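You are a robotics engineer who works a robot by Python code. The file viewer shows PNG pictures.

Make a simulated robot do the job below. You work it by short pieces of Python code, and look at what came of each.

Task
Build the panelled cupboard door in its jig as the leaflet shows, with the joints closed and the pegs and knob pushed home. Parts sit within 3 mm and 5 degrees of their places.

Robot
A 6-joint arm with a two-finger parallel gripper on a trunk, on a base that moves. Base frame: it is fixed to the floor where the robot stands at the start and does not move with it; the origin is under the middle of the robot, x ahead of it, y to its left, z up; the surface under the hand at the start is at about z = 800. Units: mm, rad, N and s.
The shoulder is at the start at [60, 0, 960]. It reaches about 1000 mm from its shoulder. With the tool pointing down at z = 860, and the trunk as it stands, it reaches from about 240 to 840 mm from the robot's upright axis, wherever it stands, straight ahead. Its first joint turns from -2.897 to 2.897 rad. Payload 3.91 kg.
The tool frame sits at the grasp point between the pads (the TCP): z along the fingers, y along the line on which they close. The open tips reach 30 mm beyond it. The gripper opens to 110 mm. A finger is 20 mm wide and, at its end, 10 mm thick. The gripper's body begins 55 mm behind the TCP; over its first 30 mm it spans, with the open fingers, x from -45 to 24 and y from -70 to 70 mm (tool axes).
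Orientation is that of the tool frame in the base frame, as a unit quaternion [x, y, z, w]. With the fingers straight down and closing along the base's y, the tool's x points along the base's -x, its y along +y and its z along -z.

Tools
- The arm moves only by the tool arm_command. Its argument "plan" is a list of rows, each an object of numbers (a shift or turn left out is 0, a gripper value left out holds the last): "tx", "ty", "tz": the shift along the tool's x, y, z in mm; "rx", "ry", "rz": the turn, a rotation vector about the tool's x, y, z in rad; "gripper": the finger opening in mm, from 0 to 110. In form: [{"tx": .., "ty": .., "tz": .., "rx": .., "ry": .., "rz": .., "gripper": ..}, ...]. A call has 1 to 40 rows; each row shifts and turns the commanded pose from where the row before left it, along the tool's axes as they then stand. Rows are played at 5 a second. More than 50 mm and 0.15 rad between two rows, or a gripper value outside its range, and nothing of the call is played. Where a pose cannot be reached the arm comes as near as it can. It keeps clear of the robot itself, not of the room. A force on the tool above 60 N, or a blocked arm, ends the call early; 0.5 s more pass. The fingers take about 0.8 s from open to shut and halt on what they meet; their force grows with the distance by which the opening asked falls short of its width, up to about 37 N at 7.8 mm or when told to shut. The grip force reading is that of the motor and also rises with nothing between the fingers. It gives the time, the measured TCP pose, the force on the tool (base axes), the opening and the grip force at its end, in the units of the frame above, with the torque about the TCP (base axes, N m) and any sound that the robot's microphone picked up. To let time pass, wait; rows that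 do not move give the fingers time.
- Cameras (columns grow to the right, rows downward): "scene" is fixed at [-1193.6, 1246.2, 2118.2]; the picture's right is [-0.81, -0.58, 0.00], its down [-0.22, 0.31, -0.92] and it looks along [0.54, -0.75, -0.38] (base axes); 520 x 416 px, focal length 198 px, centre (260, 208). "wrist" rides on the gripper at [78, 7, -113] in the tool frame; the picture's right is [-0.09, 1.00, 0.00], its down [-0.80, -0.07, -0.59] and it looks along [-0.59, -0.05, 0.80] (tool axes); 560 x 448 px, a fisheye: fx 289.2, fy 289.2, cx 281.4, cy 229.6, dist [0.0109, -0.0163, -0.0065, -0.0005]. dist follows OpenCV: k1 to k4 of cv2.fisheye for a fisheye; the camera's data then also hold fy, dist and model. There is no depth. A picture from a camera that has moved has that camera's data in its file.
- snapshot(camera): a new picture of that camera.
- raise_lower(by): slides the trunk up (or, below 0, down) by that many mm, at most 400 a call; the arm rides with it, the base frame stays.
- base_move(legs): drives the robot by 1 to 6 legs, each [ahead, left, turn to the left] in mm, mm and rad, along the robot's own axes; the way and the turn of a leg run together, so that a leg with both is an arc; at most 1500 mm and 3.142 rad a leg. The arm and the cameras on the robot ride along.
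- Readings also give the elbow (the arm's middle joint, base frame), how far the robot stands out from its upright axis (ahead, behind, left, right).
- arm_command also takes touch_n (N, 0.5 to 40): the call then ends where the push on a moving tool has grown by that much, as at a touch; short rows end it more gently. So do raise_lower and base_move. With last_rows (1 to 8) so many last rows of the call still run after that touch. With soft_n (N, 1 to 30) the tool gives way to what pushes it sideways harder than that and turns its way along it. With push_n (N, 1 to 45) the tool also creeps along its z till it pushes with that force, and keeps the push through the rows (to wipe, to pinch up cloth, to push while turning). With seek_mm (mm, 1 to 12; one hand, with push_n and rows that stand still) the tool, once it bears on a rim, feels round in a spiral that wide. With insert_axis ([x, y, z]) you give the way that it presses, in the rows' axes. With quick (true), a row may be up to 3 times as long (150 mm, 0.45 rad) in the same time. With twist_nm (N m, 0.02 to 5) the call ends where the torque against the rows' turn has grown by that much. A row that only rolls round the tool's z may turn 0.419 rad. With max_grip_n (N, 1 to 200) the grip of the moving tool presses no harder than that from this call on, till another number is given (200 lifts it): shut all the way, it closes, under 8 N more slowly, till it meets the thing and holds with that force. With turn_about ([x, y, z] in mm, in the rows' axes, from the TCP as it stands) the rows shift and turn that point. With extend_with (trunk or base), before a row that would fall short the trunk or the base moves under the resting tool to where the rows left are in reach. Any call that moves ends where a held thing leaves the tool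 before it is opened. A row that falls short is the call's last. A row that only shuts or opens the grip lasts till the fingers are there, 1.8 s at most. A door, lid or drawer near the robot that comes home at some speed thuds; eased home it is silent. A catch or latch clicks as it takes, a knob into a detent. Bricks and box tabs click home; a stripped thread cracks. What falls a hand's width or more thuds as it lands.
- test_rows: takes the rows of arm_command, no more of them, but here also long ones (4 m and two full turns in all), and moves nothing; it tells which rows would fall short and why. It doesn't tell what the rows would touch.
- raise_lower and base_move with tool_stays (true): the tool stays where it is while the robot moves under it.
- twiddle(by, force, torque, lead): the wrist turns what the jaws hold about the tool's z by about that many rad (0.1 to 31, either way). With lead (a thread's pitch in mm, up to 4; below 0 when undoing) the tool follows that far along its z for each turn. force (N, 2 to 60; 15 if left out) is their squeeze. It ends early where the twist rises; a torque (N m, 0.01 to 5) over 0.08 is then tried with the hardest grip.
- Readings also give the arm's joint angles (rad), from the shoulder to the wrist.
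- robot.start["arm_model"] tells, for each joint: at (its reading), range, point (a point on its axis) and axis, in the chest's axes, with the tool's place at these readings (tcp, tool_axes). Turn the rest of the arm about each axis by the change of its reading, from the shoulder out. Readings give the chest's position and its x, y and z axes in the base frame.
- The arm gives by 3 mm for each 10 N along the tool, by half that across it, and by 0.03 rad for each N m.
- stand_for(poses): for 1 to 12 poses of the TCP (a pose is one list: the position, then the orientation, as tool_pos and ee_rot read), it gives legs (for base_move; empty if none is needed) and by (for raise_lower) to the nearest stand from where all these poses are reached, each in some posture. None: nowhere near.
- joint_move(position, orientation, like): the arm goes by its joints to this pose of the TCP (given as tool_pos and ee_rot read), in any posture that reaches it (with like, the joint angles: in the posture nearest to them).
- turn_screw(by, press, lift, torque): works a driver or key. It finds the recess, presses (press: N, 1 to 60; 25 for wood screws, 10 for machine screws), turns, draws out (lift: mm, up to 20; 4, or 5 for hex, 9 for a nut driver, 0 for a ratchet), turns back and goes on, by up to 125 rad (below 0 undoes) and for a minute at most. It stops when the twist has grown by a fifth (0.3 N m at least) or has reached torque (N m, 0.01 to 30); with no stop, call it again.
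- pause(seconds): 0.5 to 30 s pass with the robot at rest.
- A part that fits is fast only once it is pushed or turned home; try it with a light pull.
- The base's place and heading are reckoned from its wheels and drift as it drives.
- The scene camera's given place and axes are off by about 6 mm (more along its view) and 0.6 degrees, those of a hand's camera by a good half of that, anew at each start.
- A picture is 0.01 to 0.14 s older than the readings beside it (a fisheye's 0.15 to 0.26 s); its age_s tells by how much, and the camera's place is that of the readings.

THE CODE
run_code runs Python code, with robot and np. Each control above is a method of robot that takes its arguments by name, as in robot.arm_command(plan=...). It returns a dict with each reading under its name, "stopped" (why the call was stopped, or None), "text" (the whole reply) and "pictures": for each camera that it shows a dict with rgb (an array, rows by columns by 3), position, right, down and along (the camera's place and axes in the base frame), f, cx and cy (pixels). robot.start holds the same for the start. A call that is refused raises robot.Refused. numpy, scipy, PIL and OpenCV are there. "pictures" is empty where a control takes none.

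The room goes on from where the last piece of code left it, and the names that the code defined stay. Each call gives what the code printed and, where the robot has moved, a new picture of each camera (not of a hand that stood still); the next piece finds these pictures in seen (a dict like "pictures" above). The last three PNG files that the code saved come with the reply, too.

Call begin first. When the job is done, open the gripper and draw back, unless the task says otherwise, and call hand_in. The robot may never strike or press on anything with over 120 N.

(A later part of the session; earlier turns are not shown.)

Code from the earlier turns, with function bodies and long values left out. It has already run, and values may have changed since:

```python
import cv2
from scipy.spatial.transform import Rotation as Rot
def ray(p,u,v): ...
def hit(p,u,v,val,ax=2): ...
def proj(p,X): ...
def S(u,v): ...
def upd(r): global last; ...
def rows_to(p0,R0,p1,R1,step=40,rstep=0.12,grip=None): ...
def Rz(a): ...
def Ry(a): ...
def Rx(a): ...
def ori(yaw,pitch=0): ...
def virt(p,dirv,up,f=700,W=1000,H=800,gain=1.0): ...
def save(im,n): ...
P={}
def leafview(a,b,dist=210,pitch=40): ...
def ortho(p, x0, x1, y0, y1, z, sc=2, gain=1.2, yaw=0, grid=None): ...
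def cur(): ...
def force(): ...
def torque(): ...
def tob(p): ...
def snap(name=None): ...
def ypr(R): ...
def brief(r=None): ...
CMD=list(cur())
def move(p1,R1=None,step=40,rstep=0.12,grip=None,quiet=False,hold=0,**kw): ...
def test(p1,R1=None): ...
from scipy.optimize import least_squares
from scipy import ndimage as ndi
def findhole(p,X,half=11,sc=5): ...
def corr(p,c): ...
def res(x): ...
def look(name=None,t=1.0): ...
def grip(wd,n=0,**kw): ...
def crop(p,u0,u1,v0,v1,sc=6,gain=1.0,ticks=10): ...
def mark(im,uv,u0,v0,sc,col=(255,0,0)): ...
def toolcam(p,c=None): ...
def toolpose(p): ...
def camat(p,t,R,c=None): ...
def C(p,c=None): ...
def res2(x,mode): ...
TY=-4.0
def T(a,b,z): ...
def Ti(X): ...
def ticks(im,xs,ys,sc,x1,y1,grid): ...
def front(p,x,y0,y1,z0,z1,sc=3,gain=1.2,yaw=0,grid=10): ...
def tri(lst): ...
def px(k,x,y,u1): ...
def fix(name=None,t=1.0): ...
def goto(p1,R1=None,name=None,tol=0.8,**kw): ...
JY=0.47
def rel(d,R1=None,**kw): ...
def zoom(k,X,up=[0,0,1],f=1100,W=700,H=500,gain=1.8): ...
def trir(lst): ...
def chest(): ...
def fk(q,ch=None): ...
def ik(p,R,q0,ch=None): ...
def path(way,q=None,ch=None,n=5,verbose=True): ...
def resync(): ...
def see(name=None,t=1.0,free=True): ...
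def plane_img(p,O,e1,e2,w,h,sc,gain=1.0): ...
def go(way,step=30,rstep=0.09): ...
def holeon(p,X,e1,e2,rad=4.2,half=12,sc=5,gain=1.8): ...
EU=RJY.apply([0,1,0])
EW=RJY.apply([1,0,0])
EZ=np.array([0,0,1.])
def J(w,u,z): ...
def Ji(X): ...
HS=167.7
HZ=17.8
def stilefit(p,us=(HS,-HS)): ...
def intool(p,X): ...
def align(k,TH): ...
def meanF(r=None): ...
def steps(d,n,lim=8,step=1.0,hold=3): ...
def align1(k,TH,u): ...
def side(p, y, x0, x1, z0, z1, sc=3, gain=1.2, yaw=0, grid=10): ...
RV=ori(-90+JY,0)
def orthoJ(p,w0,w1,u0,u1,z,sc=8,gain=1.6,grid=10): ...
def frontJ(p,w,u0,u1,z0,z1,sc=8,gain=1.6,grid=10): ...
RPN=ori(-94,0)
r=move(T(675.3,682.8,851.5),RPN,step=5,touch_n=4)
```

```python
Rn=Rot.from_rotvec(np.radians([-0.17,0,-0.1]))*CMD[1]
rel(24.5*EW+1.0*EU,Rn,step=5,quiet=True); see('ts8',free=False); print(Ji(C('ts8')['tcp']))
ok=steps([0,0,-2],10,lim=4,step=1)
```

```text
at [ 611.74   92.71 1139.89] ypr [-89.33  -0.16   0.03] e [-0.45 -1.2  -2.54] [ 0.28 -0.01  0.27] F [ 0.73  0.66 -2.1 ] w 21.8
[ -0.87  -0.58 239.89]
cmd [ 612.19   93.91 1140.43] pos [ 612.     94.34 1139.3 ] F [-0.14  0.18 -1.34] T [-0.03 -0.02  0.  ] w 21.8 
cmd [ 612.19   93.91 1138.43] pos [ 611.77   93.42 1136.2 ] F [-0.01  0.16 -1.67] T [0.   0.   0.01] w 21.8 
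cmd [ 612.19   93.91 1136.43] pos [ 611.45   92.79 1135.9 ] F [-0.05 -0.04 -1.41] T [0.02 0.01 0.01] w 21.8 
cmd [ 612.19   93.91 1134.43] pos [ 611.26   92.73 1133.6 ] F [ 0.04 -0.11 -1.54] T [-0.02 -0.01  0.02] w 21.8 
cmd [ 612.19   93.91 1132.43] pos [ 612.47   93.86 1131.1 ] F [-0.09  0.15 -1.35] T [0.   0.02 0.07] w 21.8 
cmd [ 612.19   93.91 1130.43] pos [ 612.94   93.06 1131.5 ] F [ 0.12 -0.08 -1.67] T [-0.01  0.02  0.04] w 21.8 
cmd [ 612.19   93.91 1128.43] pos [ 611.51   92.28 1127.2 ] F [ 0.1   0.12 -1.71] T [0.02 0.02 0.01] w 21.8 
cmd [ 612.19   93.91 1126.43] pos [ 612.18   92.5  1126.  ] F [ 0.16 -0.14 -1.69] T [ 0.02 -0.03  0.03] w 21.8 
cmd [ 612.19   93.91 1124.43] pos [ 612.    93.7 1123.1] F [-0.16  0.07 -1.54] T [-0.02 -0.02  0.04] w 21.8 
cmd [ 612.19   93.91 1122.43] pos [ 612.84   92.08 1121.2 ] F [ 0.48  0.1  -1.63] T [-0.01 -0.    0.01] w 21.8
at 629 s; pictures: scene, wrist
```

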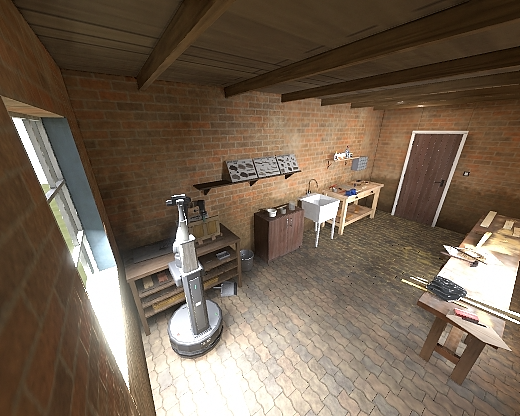

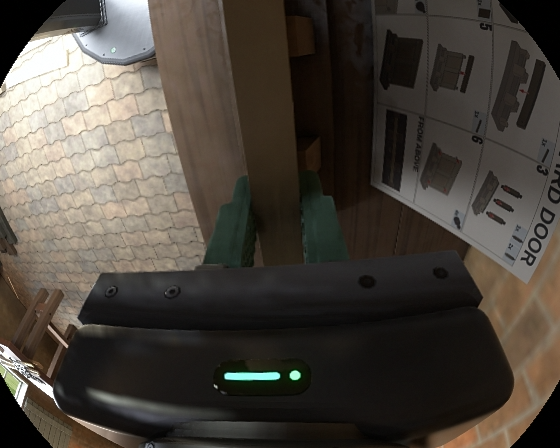

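```python
ok=steps([0,0,-2],14,lim=16,step=1)
```

```text
cmd [ 612.19   93.91 1120.43] pos [ 611.54   92.19 1119.4 ] F [-0.05  0.5  -1.52] T [0.01 0.01 0.02] w 21.8 
cmd [ 612.19   93.91 1118.43] pos [ 612.22   93.35 1117.6 ] F [-0.   -0.28 -1.63] T [ 0.05 -0.02  0.02] w 21.8 
cmd [ 612.19   93.91 1116.43] pos [ 611.71   93.29 1114.8 ] F [-0.2   0.11 -1.58] T [-0.01  0.01  0.03] w 21.8 
cmd [ 612.19   93.91 1114.43] pos [ 611.55   92.82 1113.  ] F [ 0.41 -0.53 -1.97] T [-0.01 -0.    0.02] w 21.8 
cmd [ 612.19   93.91 1112.43] pos [ 612.53   92.72 1112.1 ] F [ 0.09 -0.4  -1.5 ] T [-0.01 -0.01  0.03] w 21.8 
cmd [ 612.19   93.91 1110.43] pos [ 611.05   93.71 1110.2 ] F [ 0.09  0.33 -1.6 ] T [0. 0. 0.] w 21.8 
cmd [ 612.19   93.91 1108.43] pos [ 611.13   92.16 1106.5 ] F [-0.3   0.21 -1.51] T [ 0.04 -0.01  0.03] w 21.8 
cmd [ 612.19   93.91 1106.43] pos [ 611.93   93.26 1105.6 ] F [ 0.02 -0.05 -0.6 ] T [-0.02 -0.03  0.04] w 21.8 
cmd [ 612.19   93.91 1104.43] pos [ 611.55   93.14 1105.6 ] F [ 1.06 -0.43  2.75] T [-0.01 -0.06  0.03] w 21.8 
cmd [ 612.19   93.91 1102.43] pos [ 611.75   94.46 1105.4 ] F [0.8  0.3  6.91] T [ 0.02 -0.08  0.05] w 21.8 
cmd [ 612.19   93.91 1100.43] pos [ 611.88   94.4  1105.4 ] F [ 1.15  0.31 10.42] T [ 0.05 -0.13  0.12] w 21.8 
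cmd [ 612.19   93.91 1098.43] pos [ 612.1    94.37 1105.4 ] F [ 1.1   1.12 14.65] T [ 0.09 -0.01  0.08] w 21.8 
cmd [ 612.19   93.91 1096.43] pos [ 612.1    94.37 1105.4 ] F [ 0.2   1.36 18.46] T [0.13 0.01 0.08] w 21.8
at 644 s; pictures: scene, wrist
```

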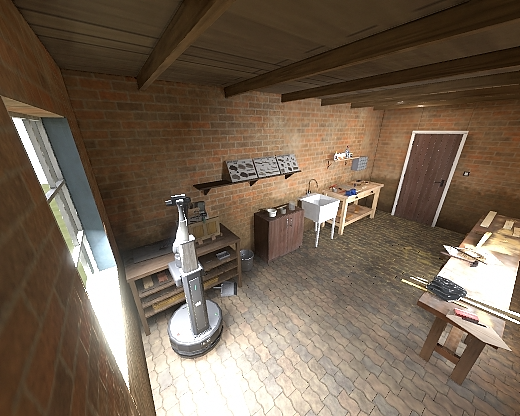

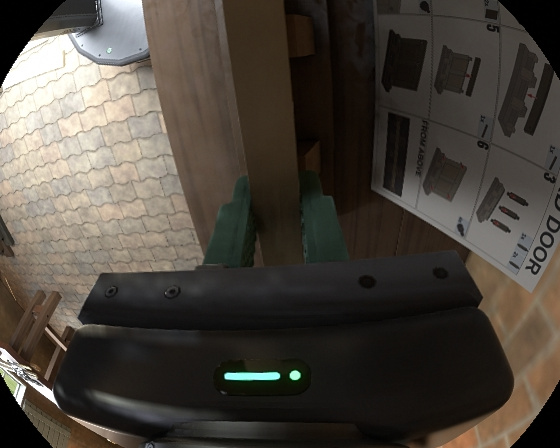

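```python
rel([0,0,8.5],step=1.5,hold=2,quiet=True); grip(50,1)
rel([0,0,60],step=15,quiet=True); grip(110)
path([([500,150,1180],ori(-45,20)),([480,93,1120],ori(0,60)),(J(-70,168,175),ori(0,70)),(J(-70,-168,175),ori(0,70))])
ok=go([([500,150,1180],ori(-45,20)),([470,93,1110],ori(0,60))]); see('f2')
save(frontJ(C('f2'),-11,-220,220,-50,220,3.3,1.6),'a.png')
```

```text
t 646.9 pos [ 613.26   93.06 1105.5 ] ypr [-89.66  -0.04  -0.25] F [ 0.1   0.35 -0.2 ] T [0.01 0.01 0.03] w 50.1 gf 0.1 
   | mean force: [0.35, 0.25, 0.05]
t 650.2 pos [ 611.4    93.93 1163.2 ] ypr [-89.82   0.14   0.19] F [-0.   -0.32 -0.2 ] T [ 0.02 -0.    0.04] w 109.9 gf 0.0 
   | mean force: [0.21, 0.21, -0.06]
[ 500.  150. 1180.] [-45.  20.   0.] q [ 0.63  0.27  1.65 -0.07  0.88  0.2 ] err 0.0 min5 0.88 el [ 225.  440. 1537.] fe [ 488.  252. 1368.] wr [ 450.  200. 1373.]
[ 480.   93. 1120.] [ 0. 60.  0.] q [ 1.2   0.5   1.64  1.27  1.   -1.95] err 0.0 min5 0.62 el [ 231.  327. 1510.] fe [ 333.   68. 1274.] wr [ 302.   93. 1222.]
[ 541.  261. 1075.] [ 0. 70.  0.] q [ 0.97  0.52  2.03  1.89  0.95 -2.54] err 0.0 min5 0.93 el [ 270.  338. 1506.] fe [ 362.  206. 1178.] wr [ 349.  261. 1145.]
[ 544.  -75. 1075.] [ 0. 70.  0.] q [ 1.25  0.92  1.12  1.39  1.13 -1.94] err 0.0 min5 0.97 el [ 274.  184. 1409.] fe [ 373. -100. 1202.] wr [ 351.  -75. 1145.]
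at [ 468.94   92.64 1108.1 ] ypr [ 0.21 60.02 -0.38] e [-1.06 -0.36 -1.9 ] [-0.19 -0.02 -0.11] F [-0.57  0.45  0.6 ] w 109.9
at 657 s; pictures: scene, wrist, a.png
```

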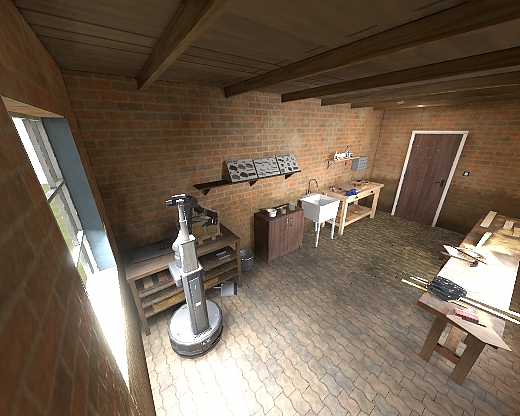

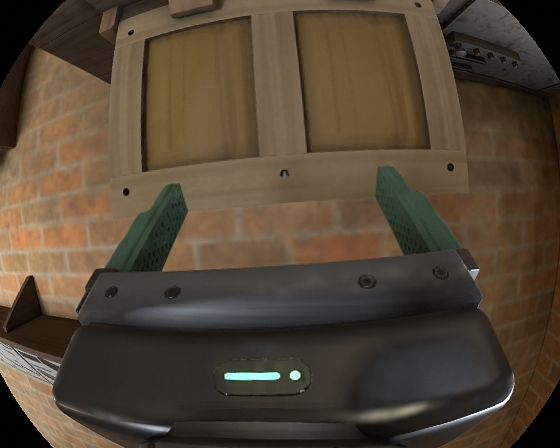

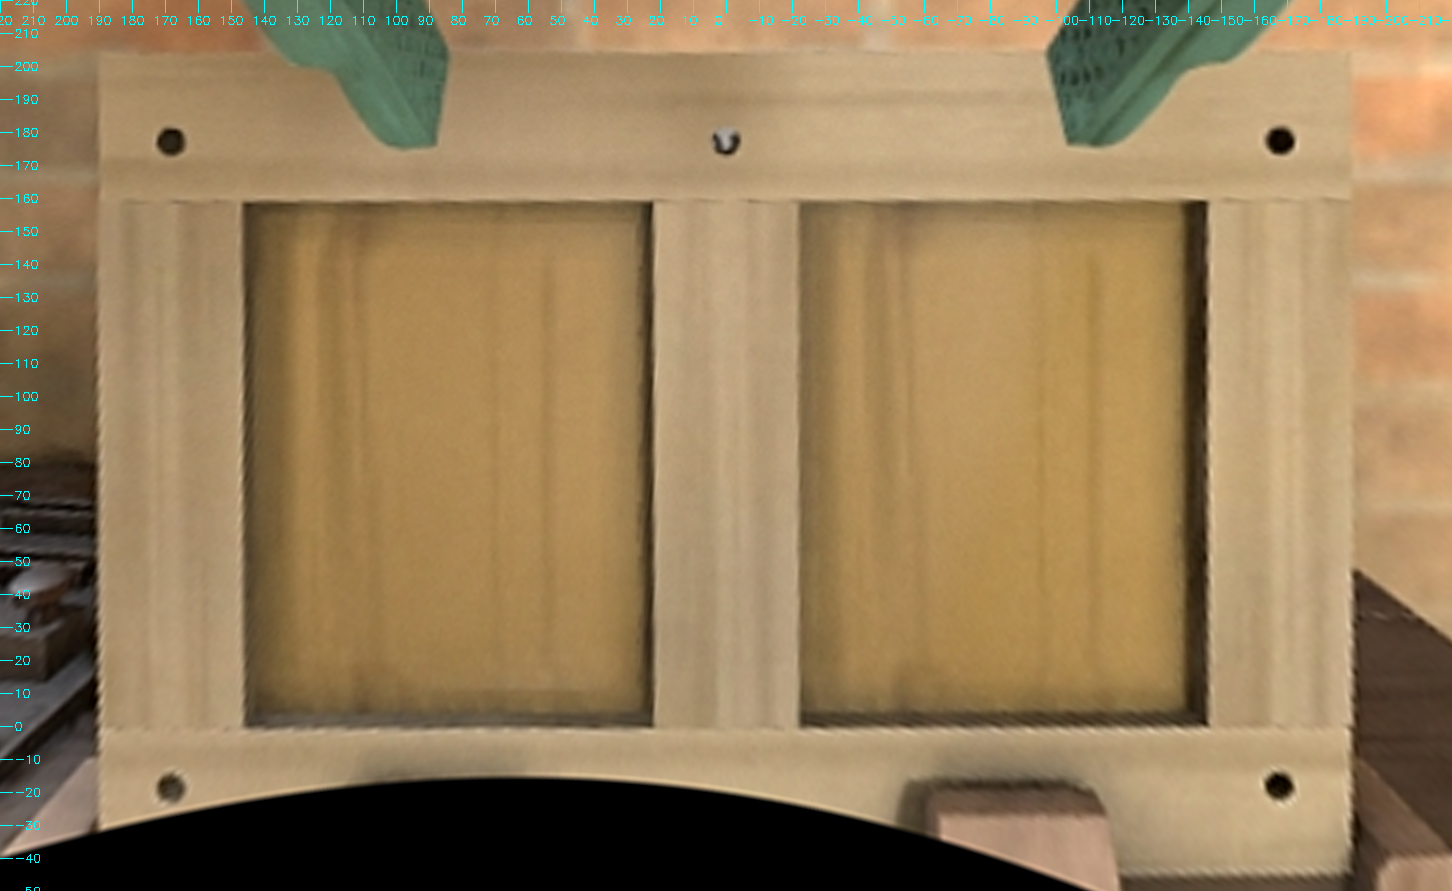

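```python
ok=go([([480,350,1150],ori(0,45)),([600,520,1120],ori(-4,30))])
r=upd(robot.raise_lower(by=-150)); resync(); brief(); see()
ok=go([(T(680,565,900),ori(-4,35))]); see('g1')
ok=go([(T(736,565,900),ori(-4,-10))]); see('g2')
save(np.vstack([front(C('g1'),736.6,450,680,800,870,6.5,2.2,TY),ortho(C('g2'),705,770,450,680,840,6.5,2.2,TY,10)]),'a.png')
print(Ti(C('g1')['position']),Ti(C('g2')['position']))
```

```text
t 664.4 pos [600.28 520.36 968.6 ] ypr [-3.79 30.04 -0.25] F [0.89 0.18 0.  ] T [-0.02  0.03 -0.01] w 109.9 gf 0.1 
at [600.27 519.82 968.69] ypr [-3.76 30.03 -0.28] e [-0.01 -0.55  0.09] [-0.03  0.01  0.01] F [ 0.5  -0.57  0.1 ] w 109.9
at [718.19 516.62 899.33] ypr [-4.51 34.76  0.55] e [ 0.44  0.43 -0.67] [ 0.47  0.2  -0.19] F [-0.44  0.07  0.  ] w 109.9
at [773.25 512.27 900.33] ypr [-3.92 -9.8   0.21] e [-0.37 -0.01  0.33] [ 0.19 -0.21  0.04] F [ 0.12 -0.38 -0.6 ] w 109.9
[554.05 574.26 948.61] [ 680.13  573.24 1024.11]
at 672 s; pictures: scene, wrist, a.png
```

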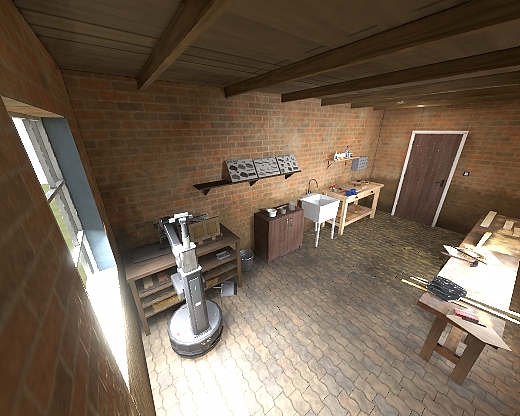

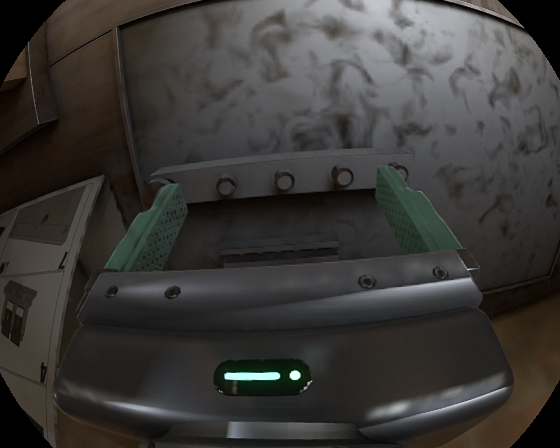

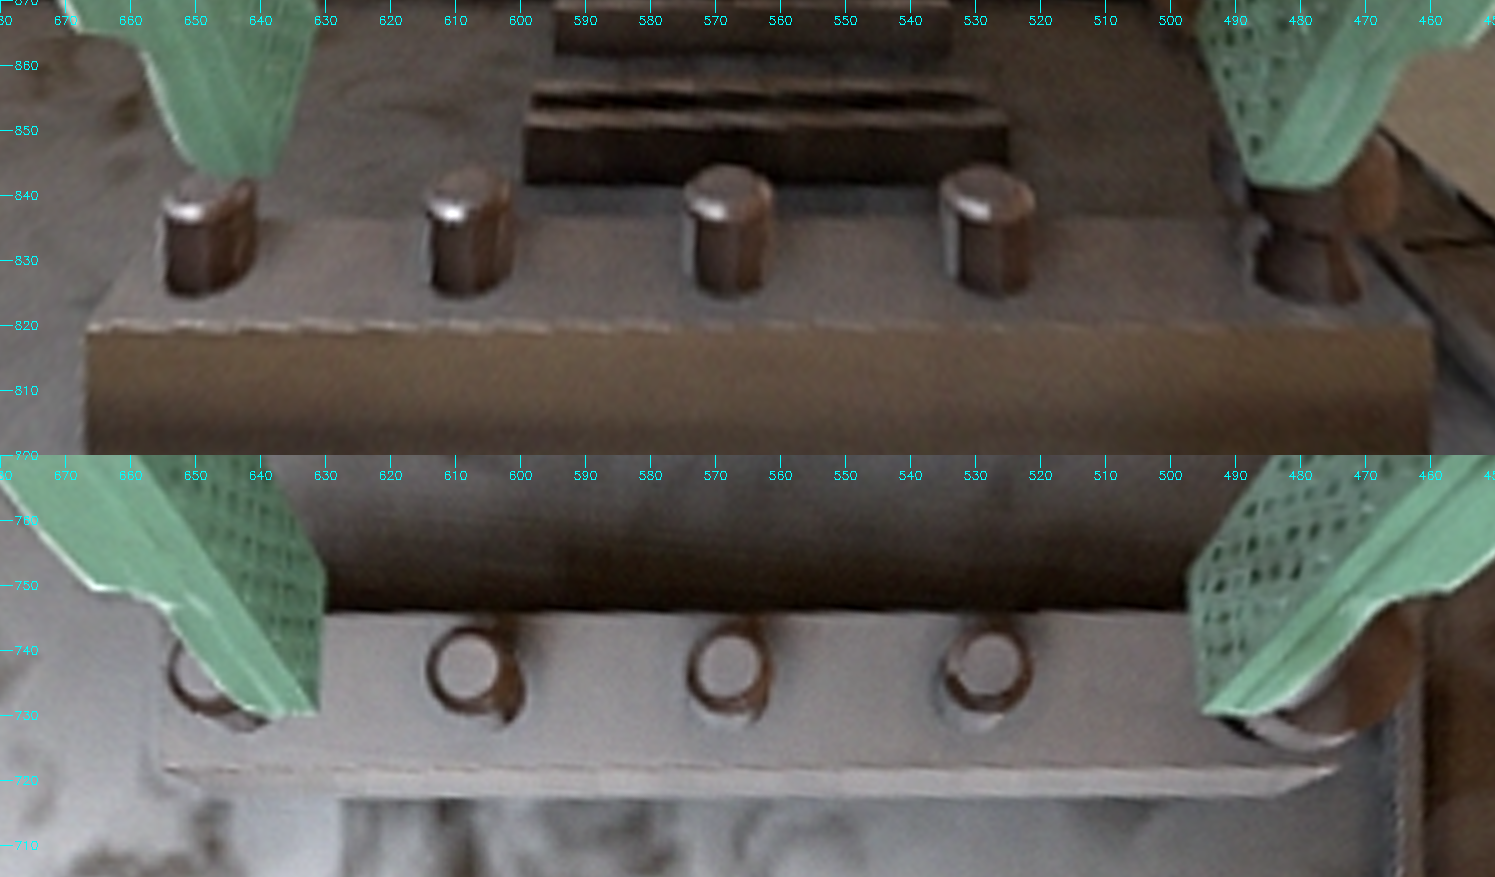

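```python
RK=ori(86,-45); RH=ori(JY,45)
PEGB=[647.8,607.8,567.8,527.8]; PEGA=737.3
def pegpose(b,z=857.6): return T(PEGA,b+14.6,z)
path([(T(730,640,960),ori(40,-15)),(pegpose(PEGB[0],930),RK),(pegpose(PEGB[0]),RK),(pegpose(PEGB[3]),RK),(pegpose(PEGB[3],980),RK),([620,520,1020],ori(45,0)),([520,380,1020],ori(10,35)),(J(-90,HS,40),RH),(J(-40,HS,-3),RH),(J(-90,-HS,40),RH),(J(-40,-HS,-3),RH),(J(-40,-HS,192),RH),(J(-40,HS,192),RH)],n=6)
ok=go([(T(730,640,960),ori(40,-15)),(pegpose(PEGB[0],930),RK)]); grip(24); see()
move(pegpose(PEGB[0],878),RK,step=10,quiet=True); see('e1')
save(ortho(C('e1'),710,765,590,690,841,10,2.2,TY,10),'a.png'); print(Ti(CMD[0]),Ti(C('e1')['tcp']),Ti(C('e1')['position']))
```

```text
[773. 588. 960.] [ 40. -15.   0.] q [-0.3   0.9   0.84 -0.1   1.64 -0.38] err 0.0 min5 1.46 el [ 464.  576. 1265.] fe [ 794.  683. 1151.] wr [ 814.  622. 1158.]
[782. 609. 930.] [ 86. -45.   0.] q [-0.48  1.04  0.91 -0.64  1.66 -0.91] err 0.0 min5 1.66 el [ 477.  644. 1220.] fe [ 756.  794. 1038.] wr [ 792.  754. 1075.]
[782. 609. 858.] [ 86. -45.   0.] q [-0.48  1.13  0.95 -0.64  1.55 -0.83] err 0.0 min5 1.55 el [ 495.  654. 1189.] fe [752. 792. 968.] wr [ 792.  754. 1003.]
[773. 490. 858.] [ 86. -45.   0.] q [-0.31  1.03  1.18 -0.73  1.36 -0.86] err 0.0 min5 1.36 el [ 498.  590. 1223.] fe [745. 672. 967.] wr [ 784.  634. 1003.]
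[773. 490. 980.] [ 86. -45.   0.] q [-0.31  0.88  1.09 -0.71  1.55 -1.02] err 0.0 min5 1.39 el [ 456.  576. 1272.] fe [ 754.  676. 1085.] wr [ 784.  634. 1125.]
[ 620.  520. 1020.] [45. -0.  0.] q [-0.22  0.38  1.48  0.    1.28 -0.55] err 0.0 min5 1.28 el [ 284.  507. 1377.] fe [ 607.  584. 1225.] wr [ 620.  520. 1225.]
[ 520.  380. 1020.] [10. 35. -0.] q [ 0.26 -0.01  1.95  0.39  0.67 -0.67] err 0.0 min5 0.67 el [ 121.  494. 1389.] fe [ 429.  415. 1211.] wr [ 404.  360. 1188.]
[521. 260. 940.] [ 0. 45.  0.] q [ 0.73  0.29  1.92  1.08  0.57 -1.57] err 0.0 min5 0.56 el [ 229.  431. 1386.] fe [ 423.  258. 1130.] wr [ 376.  259. 1085.]
[571. 261. 897.] [ 0. 45.  0.] q [ 0.66  0.46  1.85  1.25  0.48 -1.71] err 0.0 min5 0.48 el [ 288.  392. 1367.] fe [ 473.  250. 1086.] wr [ 426.  259. 1042.]
[524. -75. 940.] [ 0. 45.  0.] q [ 1.15  0.82  1.06  0.84  1.06 -1.51] err 0.0 min5 0.58 el [ 289.  226. 1289.] fe [ 426.  -73. 1130.] wr [ 379.  -76. 1085.]
[574. -75. 897.] [ 0. 45.  0.] q [ 1.08  0.91  1.02  0.86  0.97 -1.49] err 0.0 min5 0.97 el [ 321.  209. 1262.] fe [ 476.  -72. 1087.] wr [ 429.  -76. 1042.]
[ 574.  -75. 1092.] [ 0. 45.  0.] q [ 1.07  0.73  0.81  0.71  1.25 -1.17] err 0.0 min5 1.01 el [ 294.  265. 1315.] fe [ 472.  -52. 1279.] wr [ 429.  -76. 1237.]
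[ 571.  261. 1092.] [ 0. 45.  0.] q [ 0.56  0.11  1.66  0.58  0.76 -0.87] err 0.0 min5 0.76 el [ 170.  483. 1393.] fe [ 462.  301. 1272.] wr [ 426.  259. 1237.]
t 679.2 pos [781.07 607.92 931.1 ] ypr [ 85.85 -45.19   0.06] F [-0.06  0.82 -0.2 ] T [0.02 0.02 0.02] w 23.9 gf 0.0 
   | mean force: [0.1, -0.02, 0.06]
at [780.74 608.48 931.52] ypr [ 85.8  -45.19  -0.  ] e [-0.97 -0.88  1.52] [-0.19  0.01 -0.2 ] F [-0.28  0.86 -1.  ] w 23.9
at [781.06 609.73 879.43] ypr [ 85.84 -45.2    0.01] e [-0.65  0.38  1.43] [-0.2   0.02 -0.17] F [ 0.25 -0.76  0.2 ] w 23.9
[737.13 662.48 878.36] [736.63 662.73 879.43] [ 727.96  689.2  1012.45]
at 683 s; pictures: scene, wrist, a.png
```

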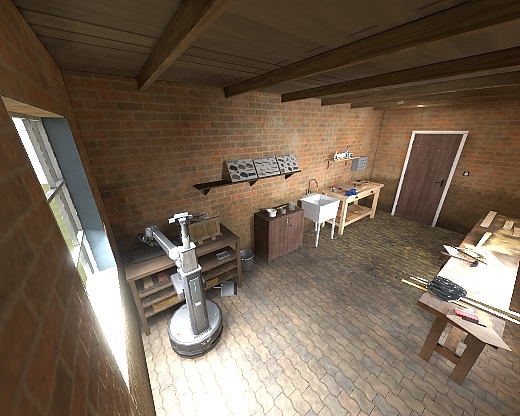

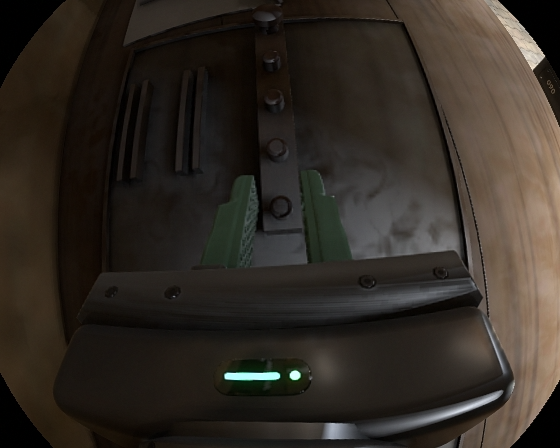

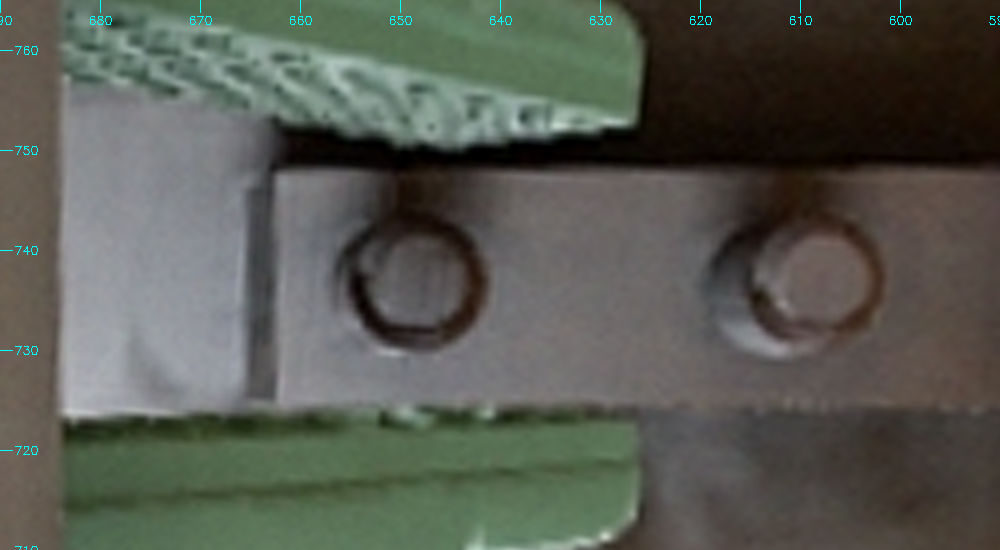

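```python
grip(19)
r=move(T(737.4,662.5,860),RK,step=4,touch_n=3,quiet=True)
for i in range(10):
    rel([0,0,-1],hold=3,quiet=True); F=meanF(); print(CMD[0][2],cur()[0][2],F)
    if F[2]>1.2: break
```

```text
t 683.4 pos [780.86 608.58 880.  ] ypr [ 86.04 -45.35   0.11] F [0.26 0.5  0.1 ] T [ 0.02 -0.02 -0.02] w 19.0 gf 0.0 
   | mean force: [0.05, -0.2, 0.36]
859.0 859.4 [0.18 0.34 0.23]
858.0 858.0 [-0.1  -0.03  0.1 ]
857.0 856.2 [ 0.1  -0.36  0.22]
856.0 856.2 [-0.83 -0.47  2.6 ]
at 688 s; pictures: scene, wrist
```

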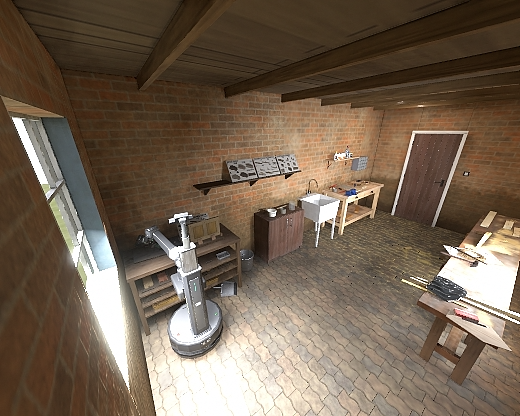

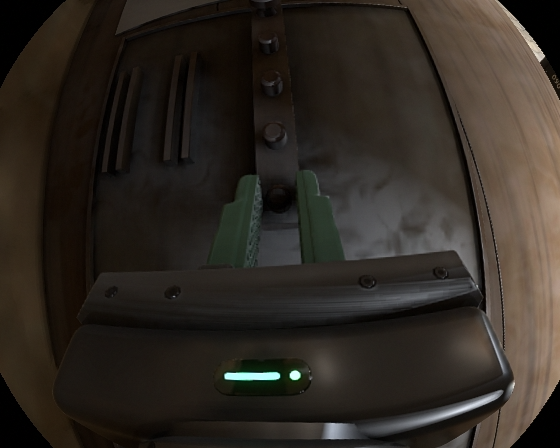

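```python
rel([0,0,2.2],hold=2,quiet=True); see('e2',free=False)
grip(0,2); see('e3',free=False)
steps([0,0,7],5,lim=6,step=2); see('e4',free=False)
save(np.hstack([crop(P[k],240,320,160,240,6,3.0) for k in ['e2','e3','e4']]),'a.png')
```

```text
at [780.91 609.12 858.9 ] ypr [ 85.89 -45.32   0.16] e [-0.91 -0.33  0.7 ] [-0.32  0.14 -0.22] F [ 0.44 -0.38 -0.6 ] w 18.9
t 691.1 pos [781.34 609.37 859.8 ] ypr [ 85.62 -44.94  -0.18] F [0.54 0.28 0.2 ] T [ 0.03 -0.01 -0.01] w 12.3 gf 37.4 
   | mean force: [0.06, -0.1, 0.18]
at [781.34 609.31 859.47] ypr [ 85.69 -44.92  -0.14] e [-0.48 -0.14  1.27] [ 0.08 -0.11 -0.21] F [ 0.63 -0.95  0.6 ] w 12.3
cmd [781.82 609.45 865.2 ] pos [780.45 609.5  866.5 ] F [ 0.34 -0.33 -0.06] T [-0.03  0.01  0.01] w 12.3 
cmd [781.82 609.45 872.2 ] pos [781.78 609.94 871.3 ] F [-0.27 -0.2  -0.11] T [ 0.04  0.01 -0.04] w 12.2 
cmd [781.82 609.45 879.2 ] pos [782.25 608.83 878.7 ] F [-0.1   0.05 -0.16] T [-0.01 -0.01 -0.02] w 12.2 
cmd [781.82 609.45 886.2 ] pos [781.81 608.89 884.5 ] F [ 0.12 -0.04  0.05] T [-0.02 -0.02  0.  ] w 12.2 
cmd [781.82 609.45 893.2 ] pos [781.94 609.46 892.8 ] F [-0.03 -0.02 -0.04] T [-0.04 -0.    0.  ] w 12.2 
at [781.44 609.31 892.53] ypr [ 85.64 -44.92  -0.25] e [-0.38 -0.14 -0.67] [ 0.07 -0.18 -0.18] F [0.1  0.03 0.7 ] w 12.2
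at 701 s; pictures: scene, wrist, a.png
```

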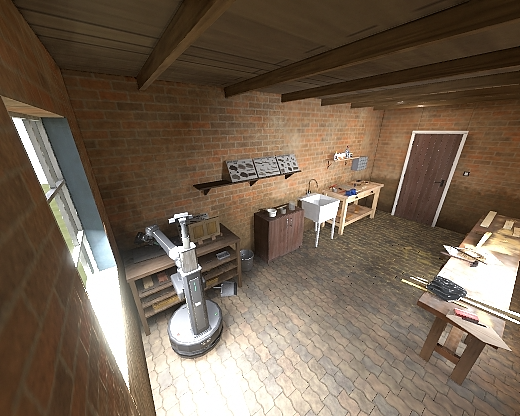

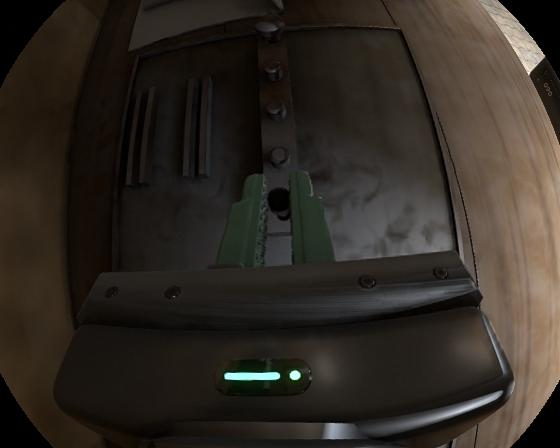

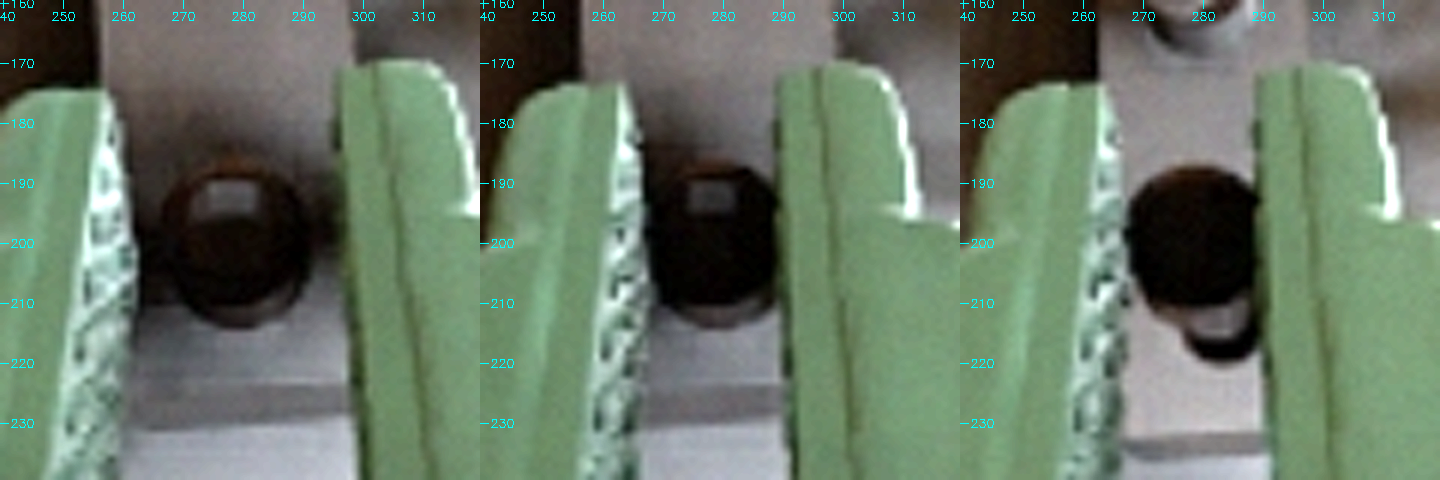

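```python
ok=go([(pegpose(PEGB[0],980),RK),([620,520,1020],ori(45,0)),([520,380,1020],ori(10,35)),(J(-100,HS,40),RH)]); see()
move(J(-80,HS,-3.4),RH,step=10,quiet=True); see('h1')
NT=np.array([-1,0,1])/2**.5; BT=np.array([1,0,1])/2**.5; YT=np.array([0,1.,0])
def circ(c,e1,e2,r,n=60):
    a=np.linspace(0,2*np.pi,n); return c+r*(np.cos(a)[:,None]*e1+np.sin(a)[:,None]*e2)
def poly(im,uv,u0,v0,sc,col):
    q=((uv-[u0,v0]+0.5)*sc*16).round().astype(np.int32); cv2.polylines(im,[q],False,col,1,cv2.LINE_AA,4)
def pegoverlay(k,b=14.4,n=31,L=21,hole=None,box=(245,315,165,245),sc=10,gain=1.8,rings=None,tilt=0):
    p=C(k); tc=toolcam(P[k]); u0,u1,v0,v1=box; im=crop(p,u0,u1,v0,v1,sc,gain); raw=im.copy()
    c=b*BT+n*NT; t=np.radians(tilt); ax=NT*np.cos(t)+BT*np.sin(t); e=BT*np.cos(t)-NT*np.sin(t)
    for s_,r_ in (rings or [(-11,6.5),(0,6.5),(L-1.5,4)]): poly(im,proj(tc,circ(c+s_*ax,e,YT,r_)),u0,v0,sc,(255,0,0))
    if hole is not None: poly(im,proj(p,circ(hole,EU,EZ,4.2)),u0,v0,sc,(0,0,255))
    return np.hstack([raw,im])
save(pegoverlay('h1',hole=J(-11,HS,-HZ)),'a.png')
```

```text
at [510.93 260.65 938.61] ypr [ 0.21 44.83  0.33] e [-0.3   0.48 -1.39] [ 0.23  0.18 -0.03] F [-0.82 -0.06 -0.2 ] w 12.2
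at [530.44 260.08 895.18] ypr [ 0.51 45.12  0.01] e [-0.78 -0.26 -1.42] [ 0.01 -0.12  0.05] F [ 0.5  -0.89  0.2 ] w 12.2
at 713 s; pictures: scene, wrist, a.png
```

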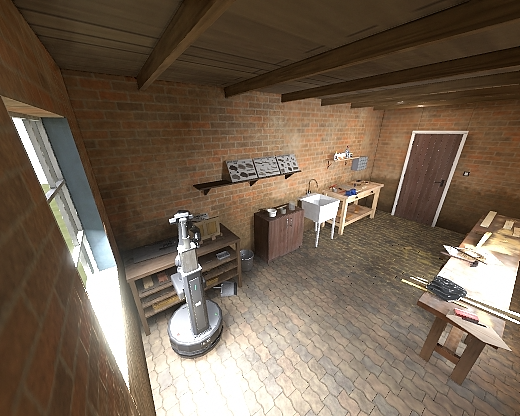

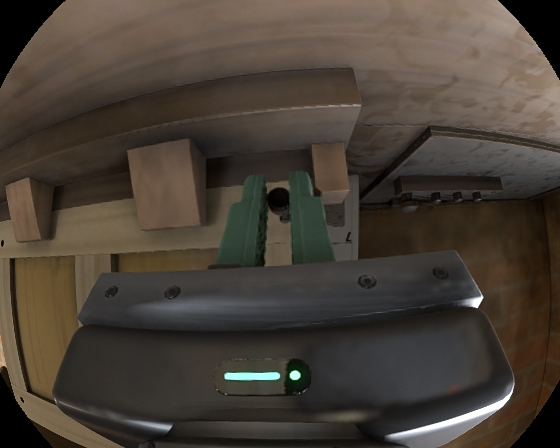

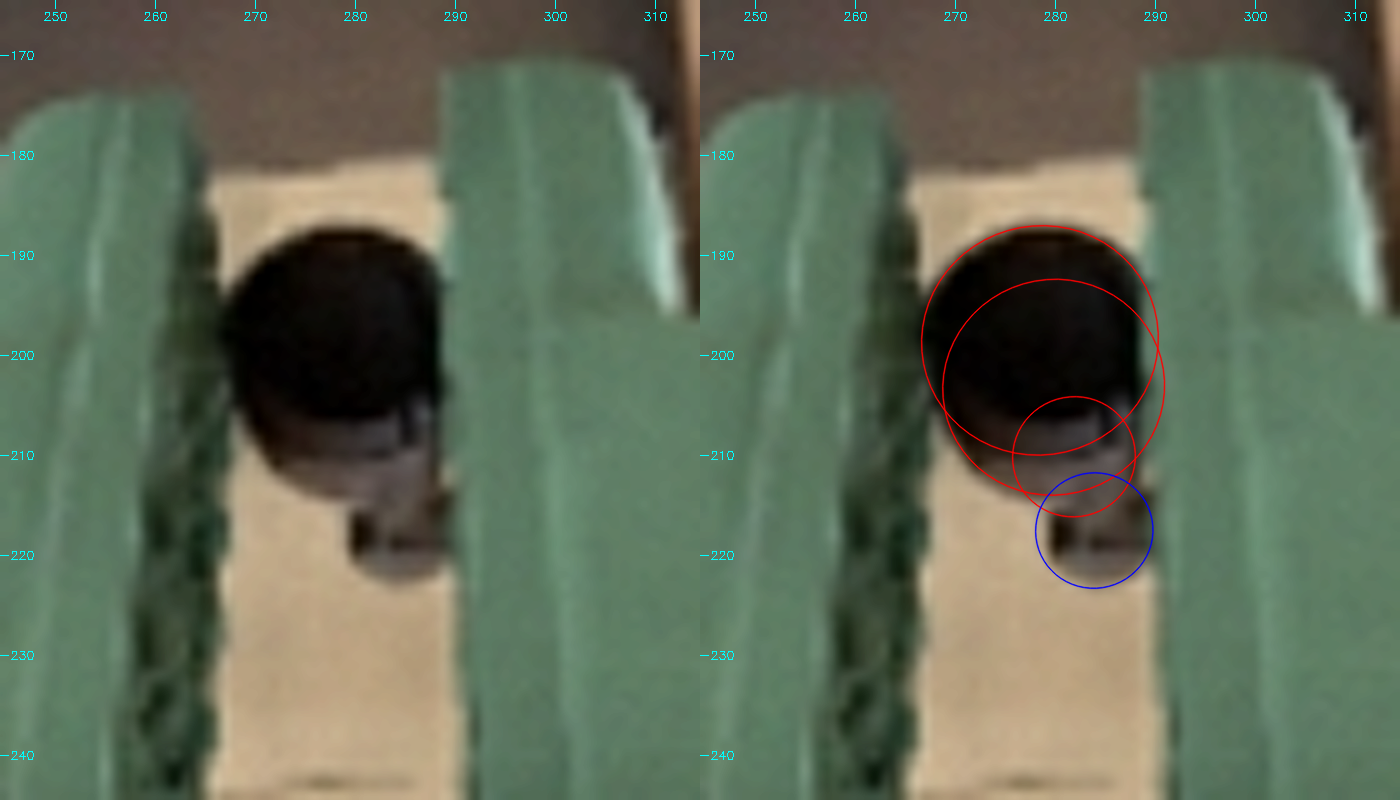

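```python
move(J(-72,HS+1.5,-13.4),RH,step=4,quiet=True); see('h2')
save(pegoverlay('h2',hole=J(-11,HS,-HZ)),'a.png')
p=C('h2'); print(Ji(p['tcp']),Ji(CMD[0]))
```

```text
at [538.82 263.01 885.87] ypr [ 0.52 45.2   0.01] e [-0.4   1.11 -0.73] [ 0.01 -0.2   0.06] F [ 0.03 -0.41 -0.8 ] w 12.2
[-72.39 170.31 -14.13] [-72.1  169.48 -13.58]
at 715 s; pictures: scene, wrist, a.png
```

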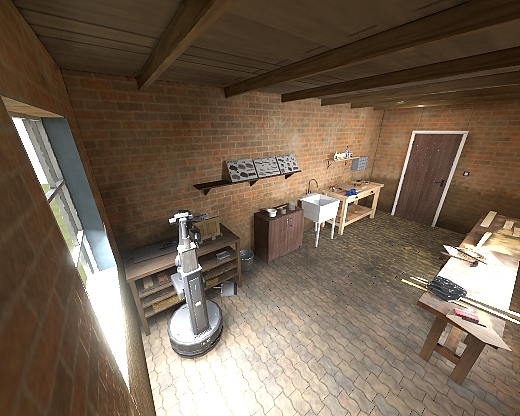

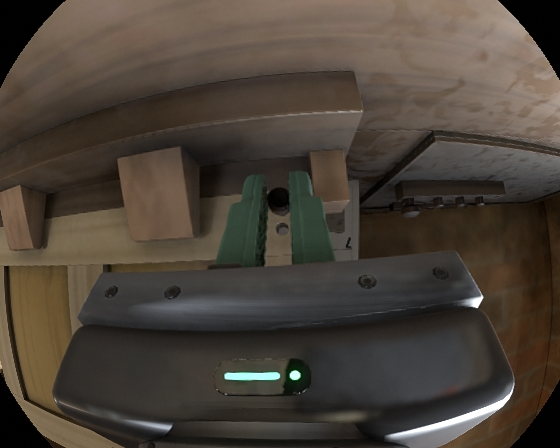

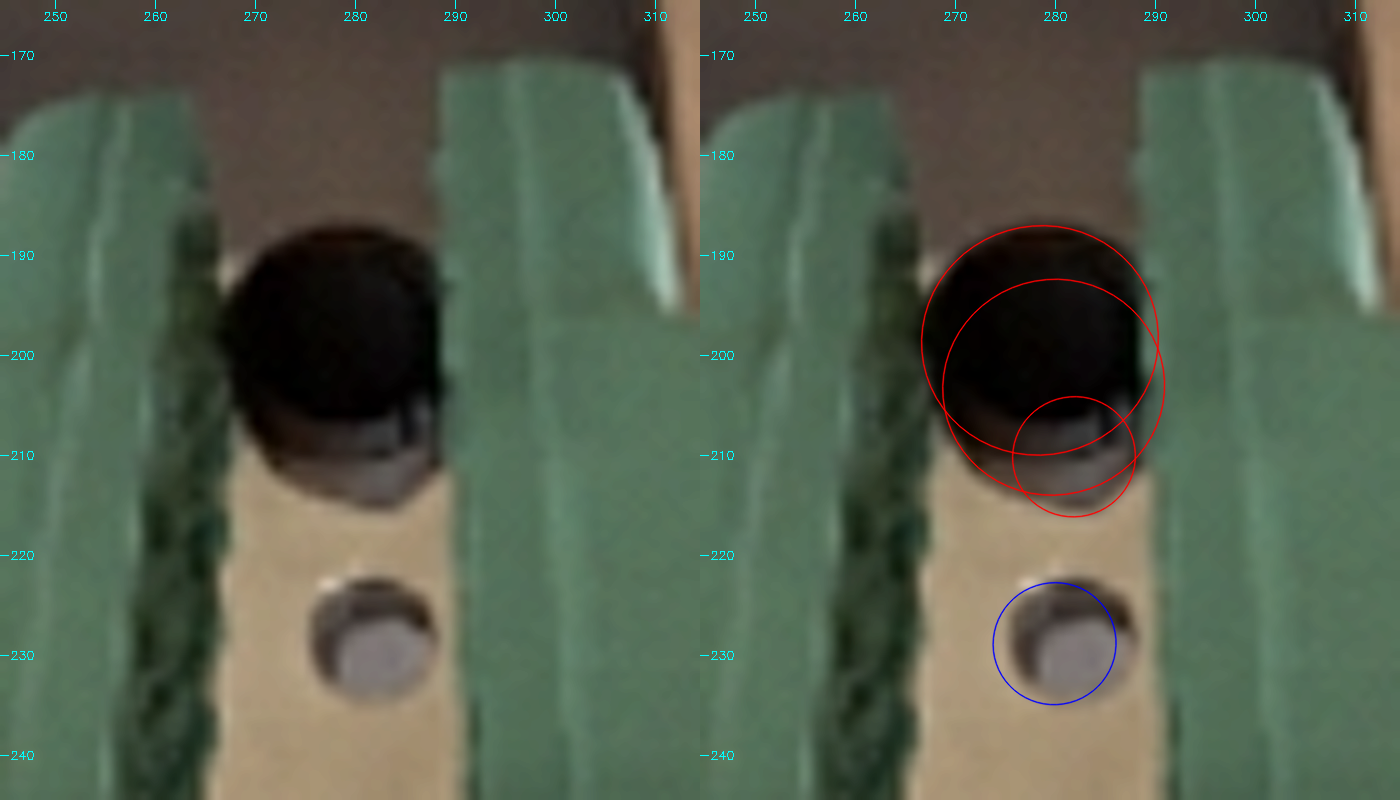

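```python
def pegerr(k,hole,b=14.5,n=31,show=None):
    p=C(k); tip=p['tcp']+p['R'].apply(b*BT+(n+20)*NT)
    Y,im=holeon(p,hole,-EU,-EZ,rad=4.3,half=8,sc=10,gain=1.5)
    if show: save(im,show)
    d=Ji(Y)-Ji(tip); print('hole',Ji(Y),proj(p,Y),'tip',Ji(tip),'d',d); return d
d=pegerr('h2',J(-11,HS,-HZ),show='a.png')
```

```text
hole [-11.   168.46 -18.41] [280.96 227.84] tip [-21.34 170.36 -28.45] d [10.34 -1.9  10.04]
at 715 s; pictures: a.png
```

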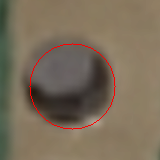

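```python
def rim(p,X,rad=4.3,half=8,sc=10):
    Y,_=holeon(p,X,-EU,-EZ,rad=rad,half=half,sc=sc)
    im=plane_img(p,Y+half*EU+half*EZ,-EU,-EZ,2*half,2*half,sc).astype(np.float32)
    g=im[...,0]+0.5*(im[...,0]-im[...,2])*2
    c=np.array([half*sc,half*sc],float)
    for it in range(3):
        pts=[]
        for a in np.linspace(0,2*np.pi,48,endpoint=False):
            r_=np.arange((rad-1.8)*sc,(rad+1.6)*sc); e=np.array([np.cos(a),np.sin(a)])
            v_=ndi.map_coordinates(g,(c[1]+r_*e[1],c[0]+r_*e[0]),order=1); gr=np.gradient(ndi.gaussian_filter1d(v_,2)); pts.append(c+r_[gr.argmax()]*e)
        pts=np.array(pts); f=least_squares(lambda x:np.linalg.norm(pts-x[:2],axis=1)-x[2],[c[0],c[1],rad*sc],loss='cauchy',f_scale=1.5); c=f.x[:2]
    out=np.clip(im*1.5,0,255).astype(np.uint8).copy(); cv2.circle(out,(int(round(c[0])),int(round(c[1]))),int(round(f.x[2])),(255,0,0),1)
    return Y-(c[0]/sc-half)*EU-(c[1]/sc-half)*EZ,f.x[2]/sc,out
def pegerr(k,hole,b=14.5,n=31,show=None):
    p=C(k); tip=p['tcp']+p['R'].apply(b*BT+(n+20)*NT)
    Y,r_,im=rim(p,hole)
    if show: save(cv2.resize(im,None,fx=2,fy=2),show)
    d=Ji(Y)-Ji(tip); print('hole',Ji(Y),'r %.2f'%r_,proj(p,Y),'tip',Ji(tip),'d',d); return d
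d=pegerr('h2',J(-11,HS,-HZ),show='a.png')
```

```text
hole [-11.   169.03 -17.85] r 4.36 [281.85 228.59] tip [-21.34 170.36 -28.45] d [10.34 -1.33 10.6 ]
at 715 s; pictures: a.png
```

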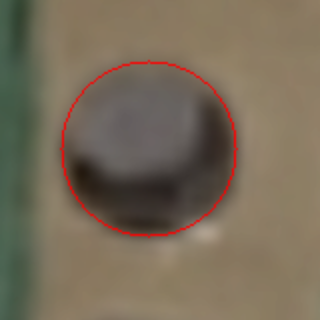

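```python
rel(d[1]*EU+d[2]*EZ+4*EW,step=3,quiet=True); see('h3',free=False); print(Ji(C('h3')['tcp']))
save(pegoverlay('h3',b=14.5,L=20,hole=J(-11,HS+0.9,-HZ)),'a.png')
ok=steps(2*EW,12,lim=4,step=1)
see('h4',free=False); print(Ji(C('h4')['tcp']))
save(pegoverlay('h4',b=14.5,L=20,hole=J(-11,HS+0.9,-HZ)),'b.png')
```

```text
at [543.03 262.   896.12] ypr [ 0.5  45.2   0.02] e [-0.1   1.12 -0.9 ] [ 0.01 -0.15  0.03] F [0.1  0.03 0.5 ] w 12.2
[-68.18 169.27  -3.88]
cmd [545.13 260.9  897.02] pos [545.34 261.31 897.  ] F [-0.07 -0.29 -0.12] T [ 0.01 -0.01 -0.04] w 12.2 
cmd [547.13 260.92 897.02] pos [546.52 261.9  897.  ] F [ 0.19 -0.37 -0.03] T [0.   0.03 0.02] w 12.2 
cmd [549.13 260.93 897.02] pos [549.51 261.09 896.2 ] F [-0.31  0.37  0.13] T [-0.01 -0.03 -0.01] w 12.2 
cmd [551.13 260.95 897.02] pos [551.76 260.98 898.  ] F [-0.19  0.1   0.08] T [ 0.    0.   -0.01] w 12.3 
cmd [553.13 260.97 897.02] pos [554.89 260.41 896.3 ] F [-0.14 -0.03  0.4 ] T [-0.02  0.02  0.02] w 12.7 
cmd [555.13 260.98 897.02] pos [554.39 261.94 896.6 ] F [-0.09 -0.69  0.1 ] T [ 0.03 -0.03 -0.02] w 12.7 
cmd [557.13 261.   897.02] pos [557.32 261.   895.9 ] F [-0.33 -0.6  -0.09] T [ 0.01  0.   -0.04] w 12.7 
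cmd [559.13 261.02 897.02] pos [560.84 262.14 895.4 ] F [-0.21 -0.72 -0.11] T [ 0.04  0.01 -0.01] w 12.7 
cmd [561.13 261.03 897.02] pos [562.64 261.78 897.1 ] F [-0.17 -0.41  0.49] T [-0.03 -0.02  0.  ] w 12.7 
cmd [563.13 261.05 897.02] pos [564.6  261.26 896.1 ] F [ 0.23 -0.51 -0.19] T [-0.04 -0.01 -0.01] w 12.7 
cmd [565.12 261.06 897.02] pos [566.47 262.29 897.  ] F [-0.51  0.15 -1.06] T [-0.01  0.03 -0.01] w 12.7 
cmd [567.12 261.08 897.02] pos [569.1  261.98 895.7 ] F [ 0.1  -0.08 -0.4 ] T [ 0.01 -0.02  0.03] w 12.7 
at [568.04 261.87 896.35] ypr [ 0.42 45.14  0.  ] e [ 0.92  0.79 -0.67] [ 0.   -0.09 -0.06] F [0.13 0.25 0.1 ] w 12.7
[-43.17 168.93  -3.65]
at 734 s; pictures: scene, wrist, a.png, b.png
```

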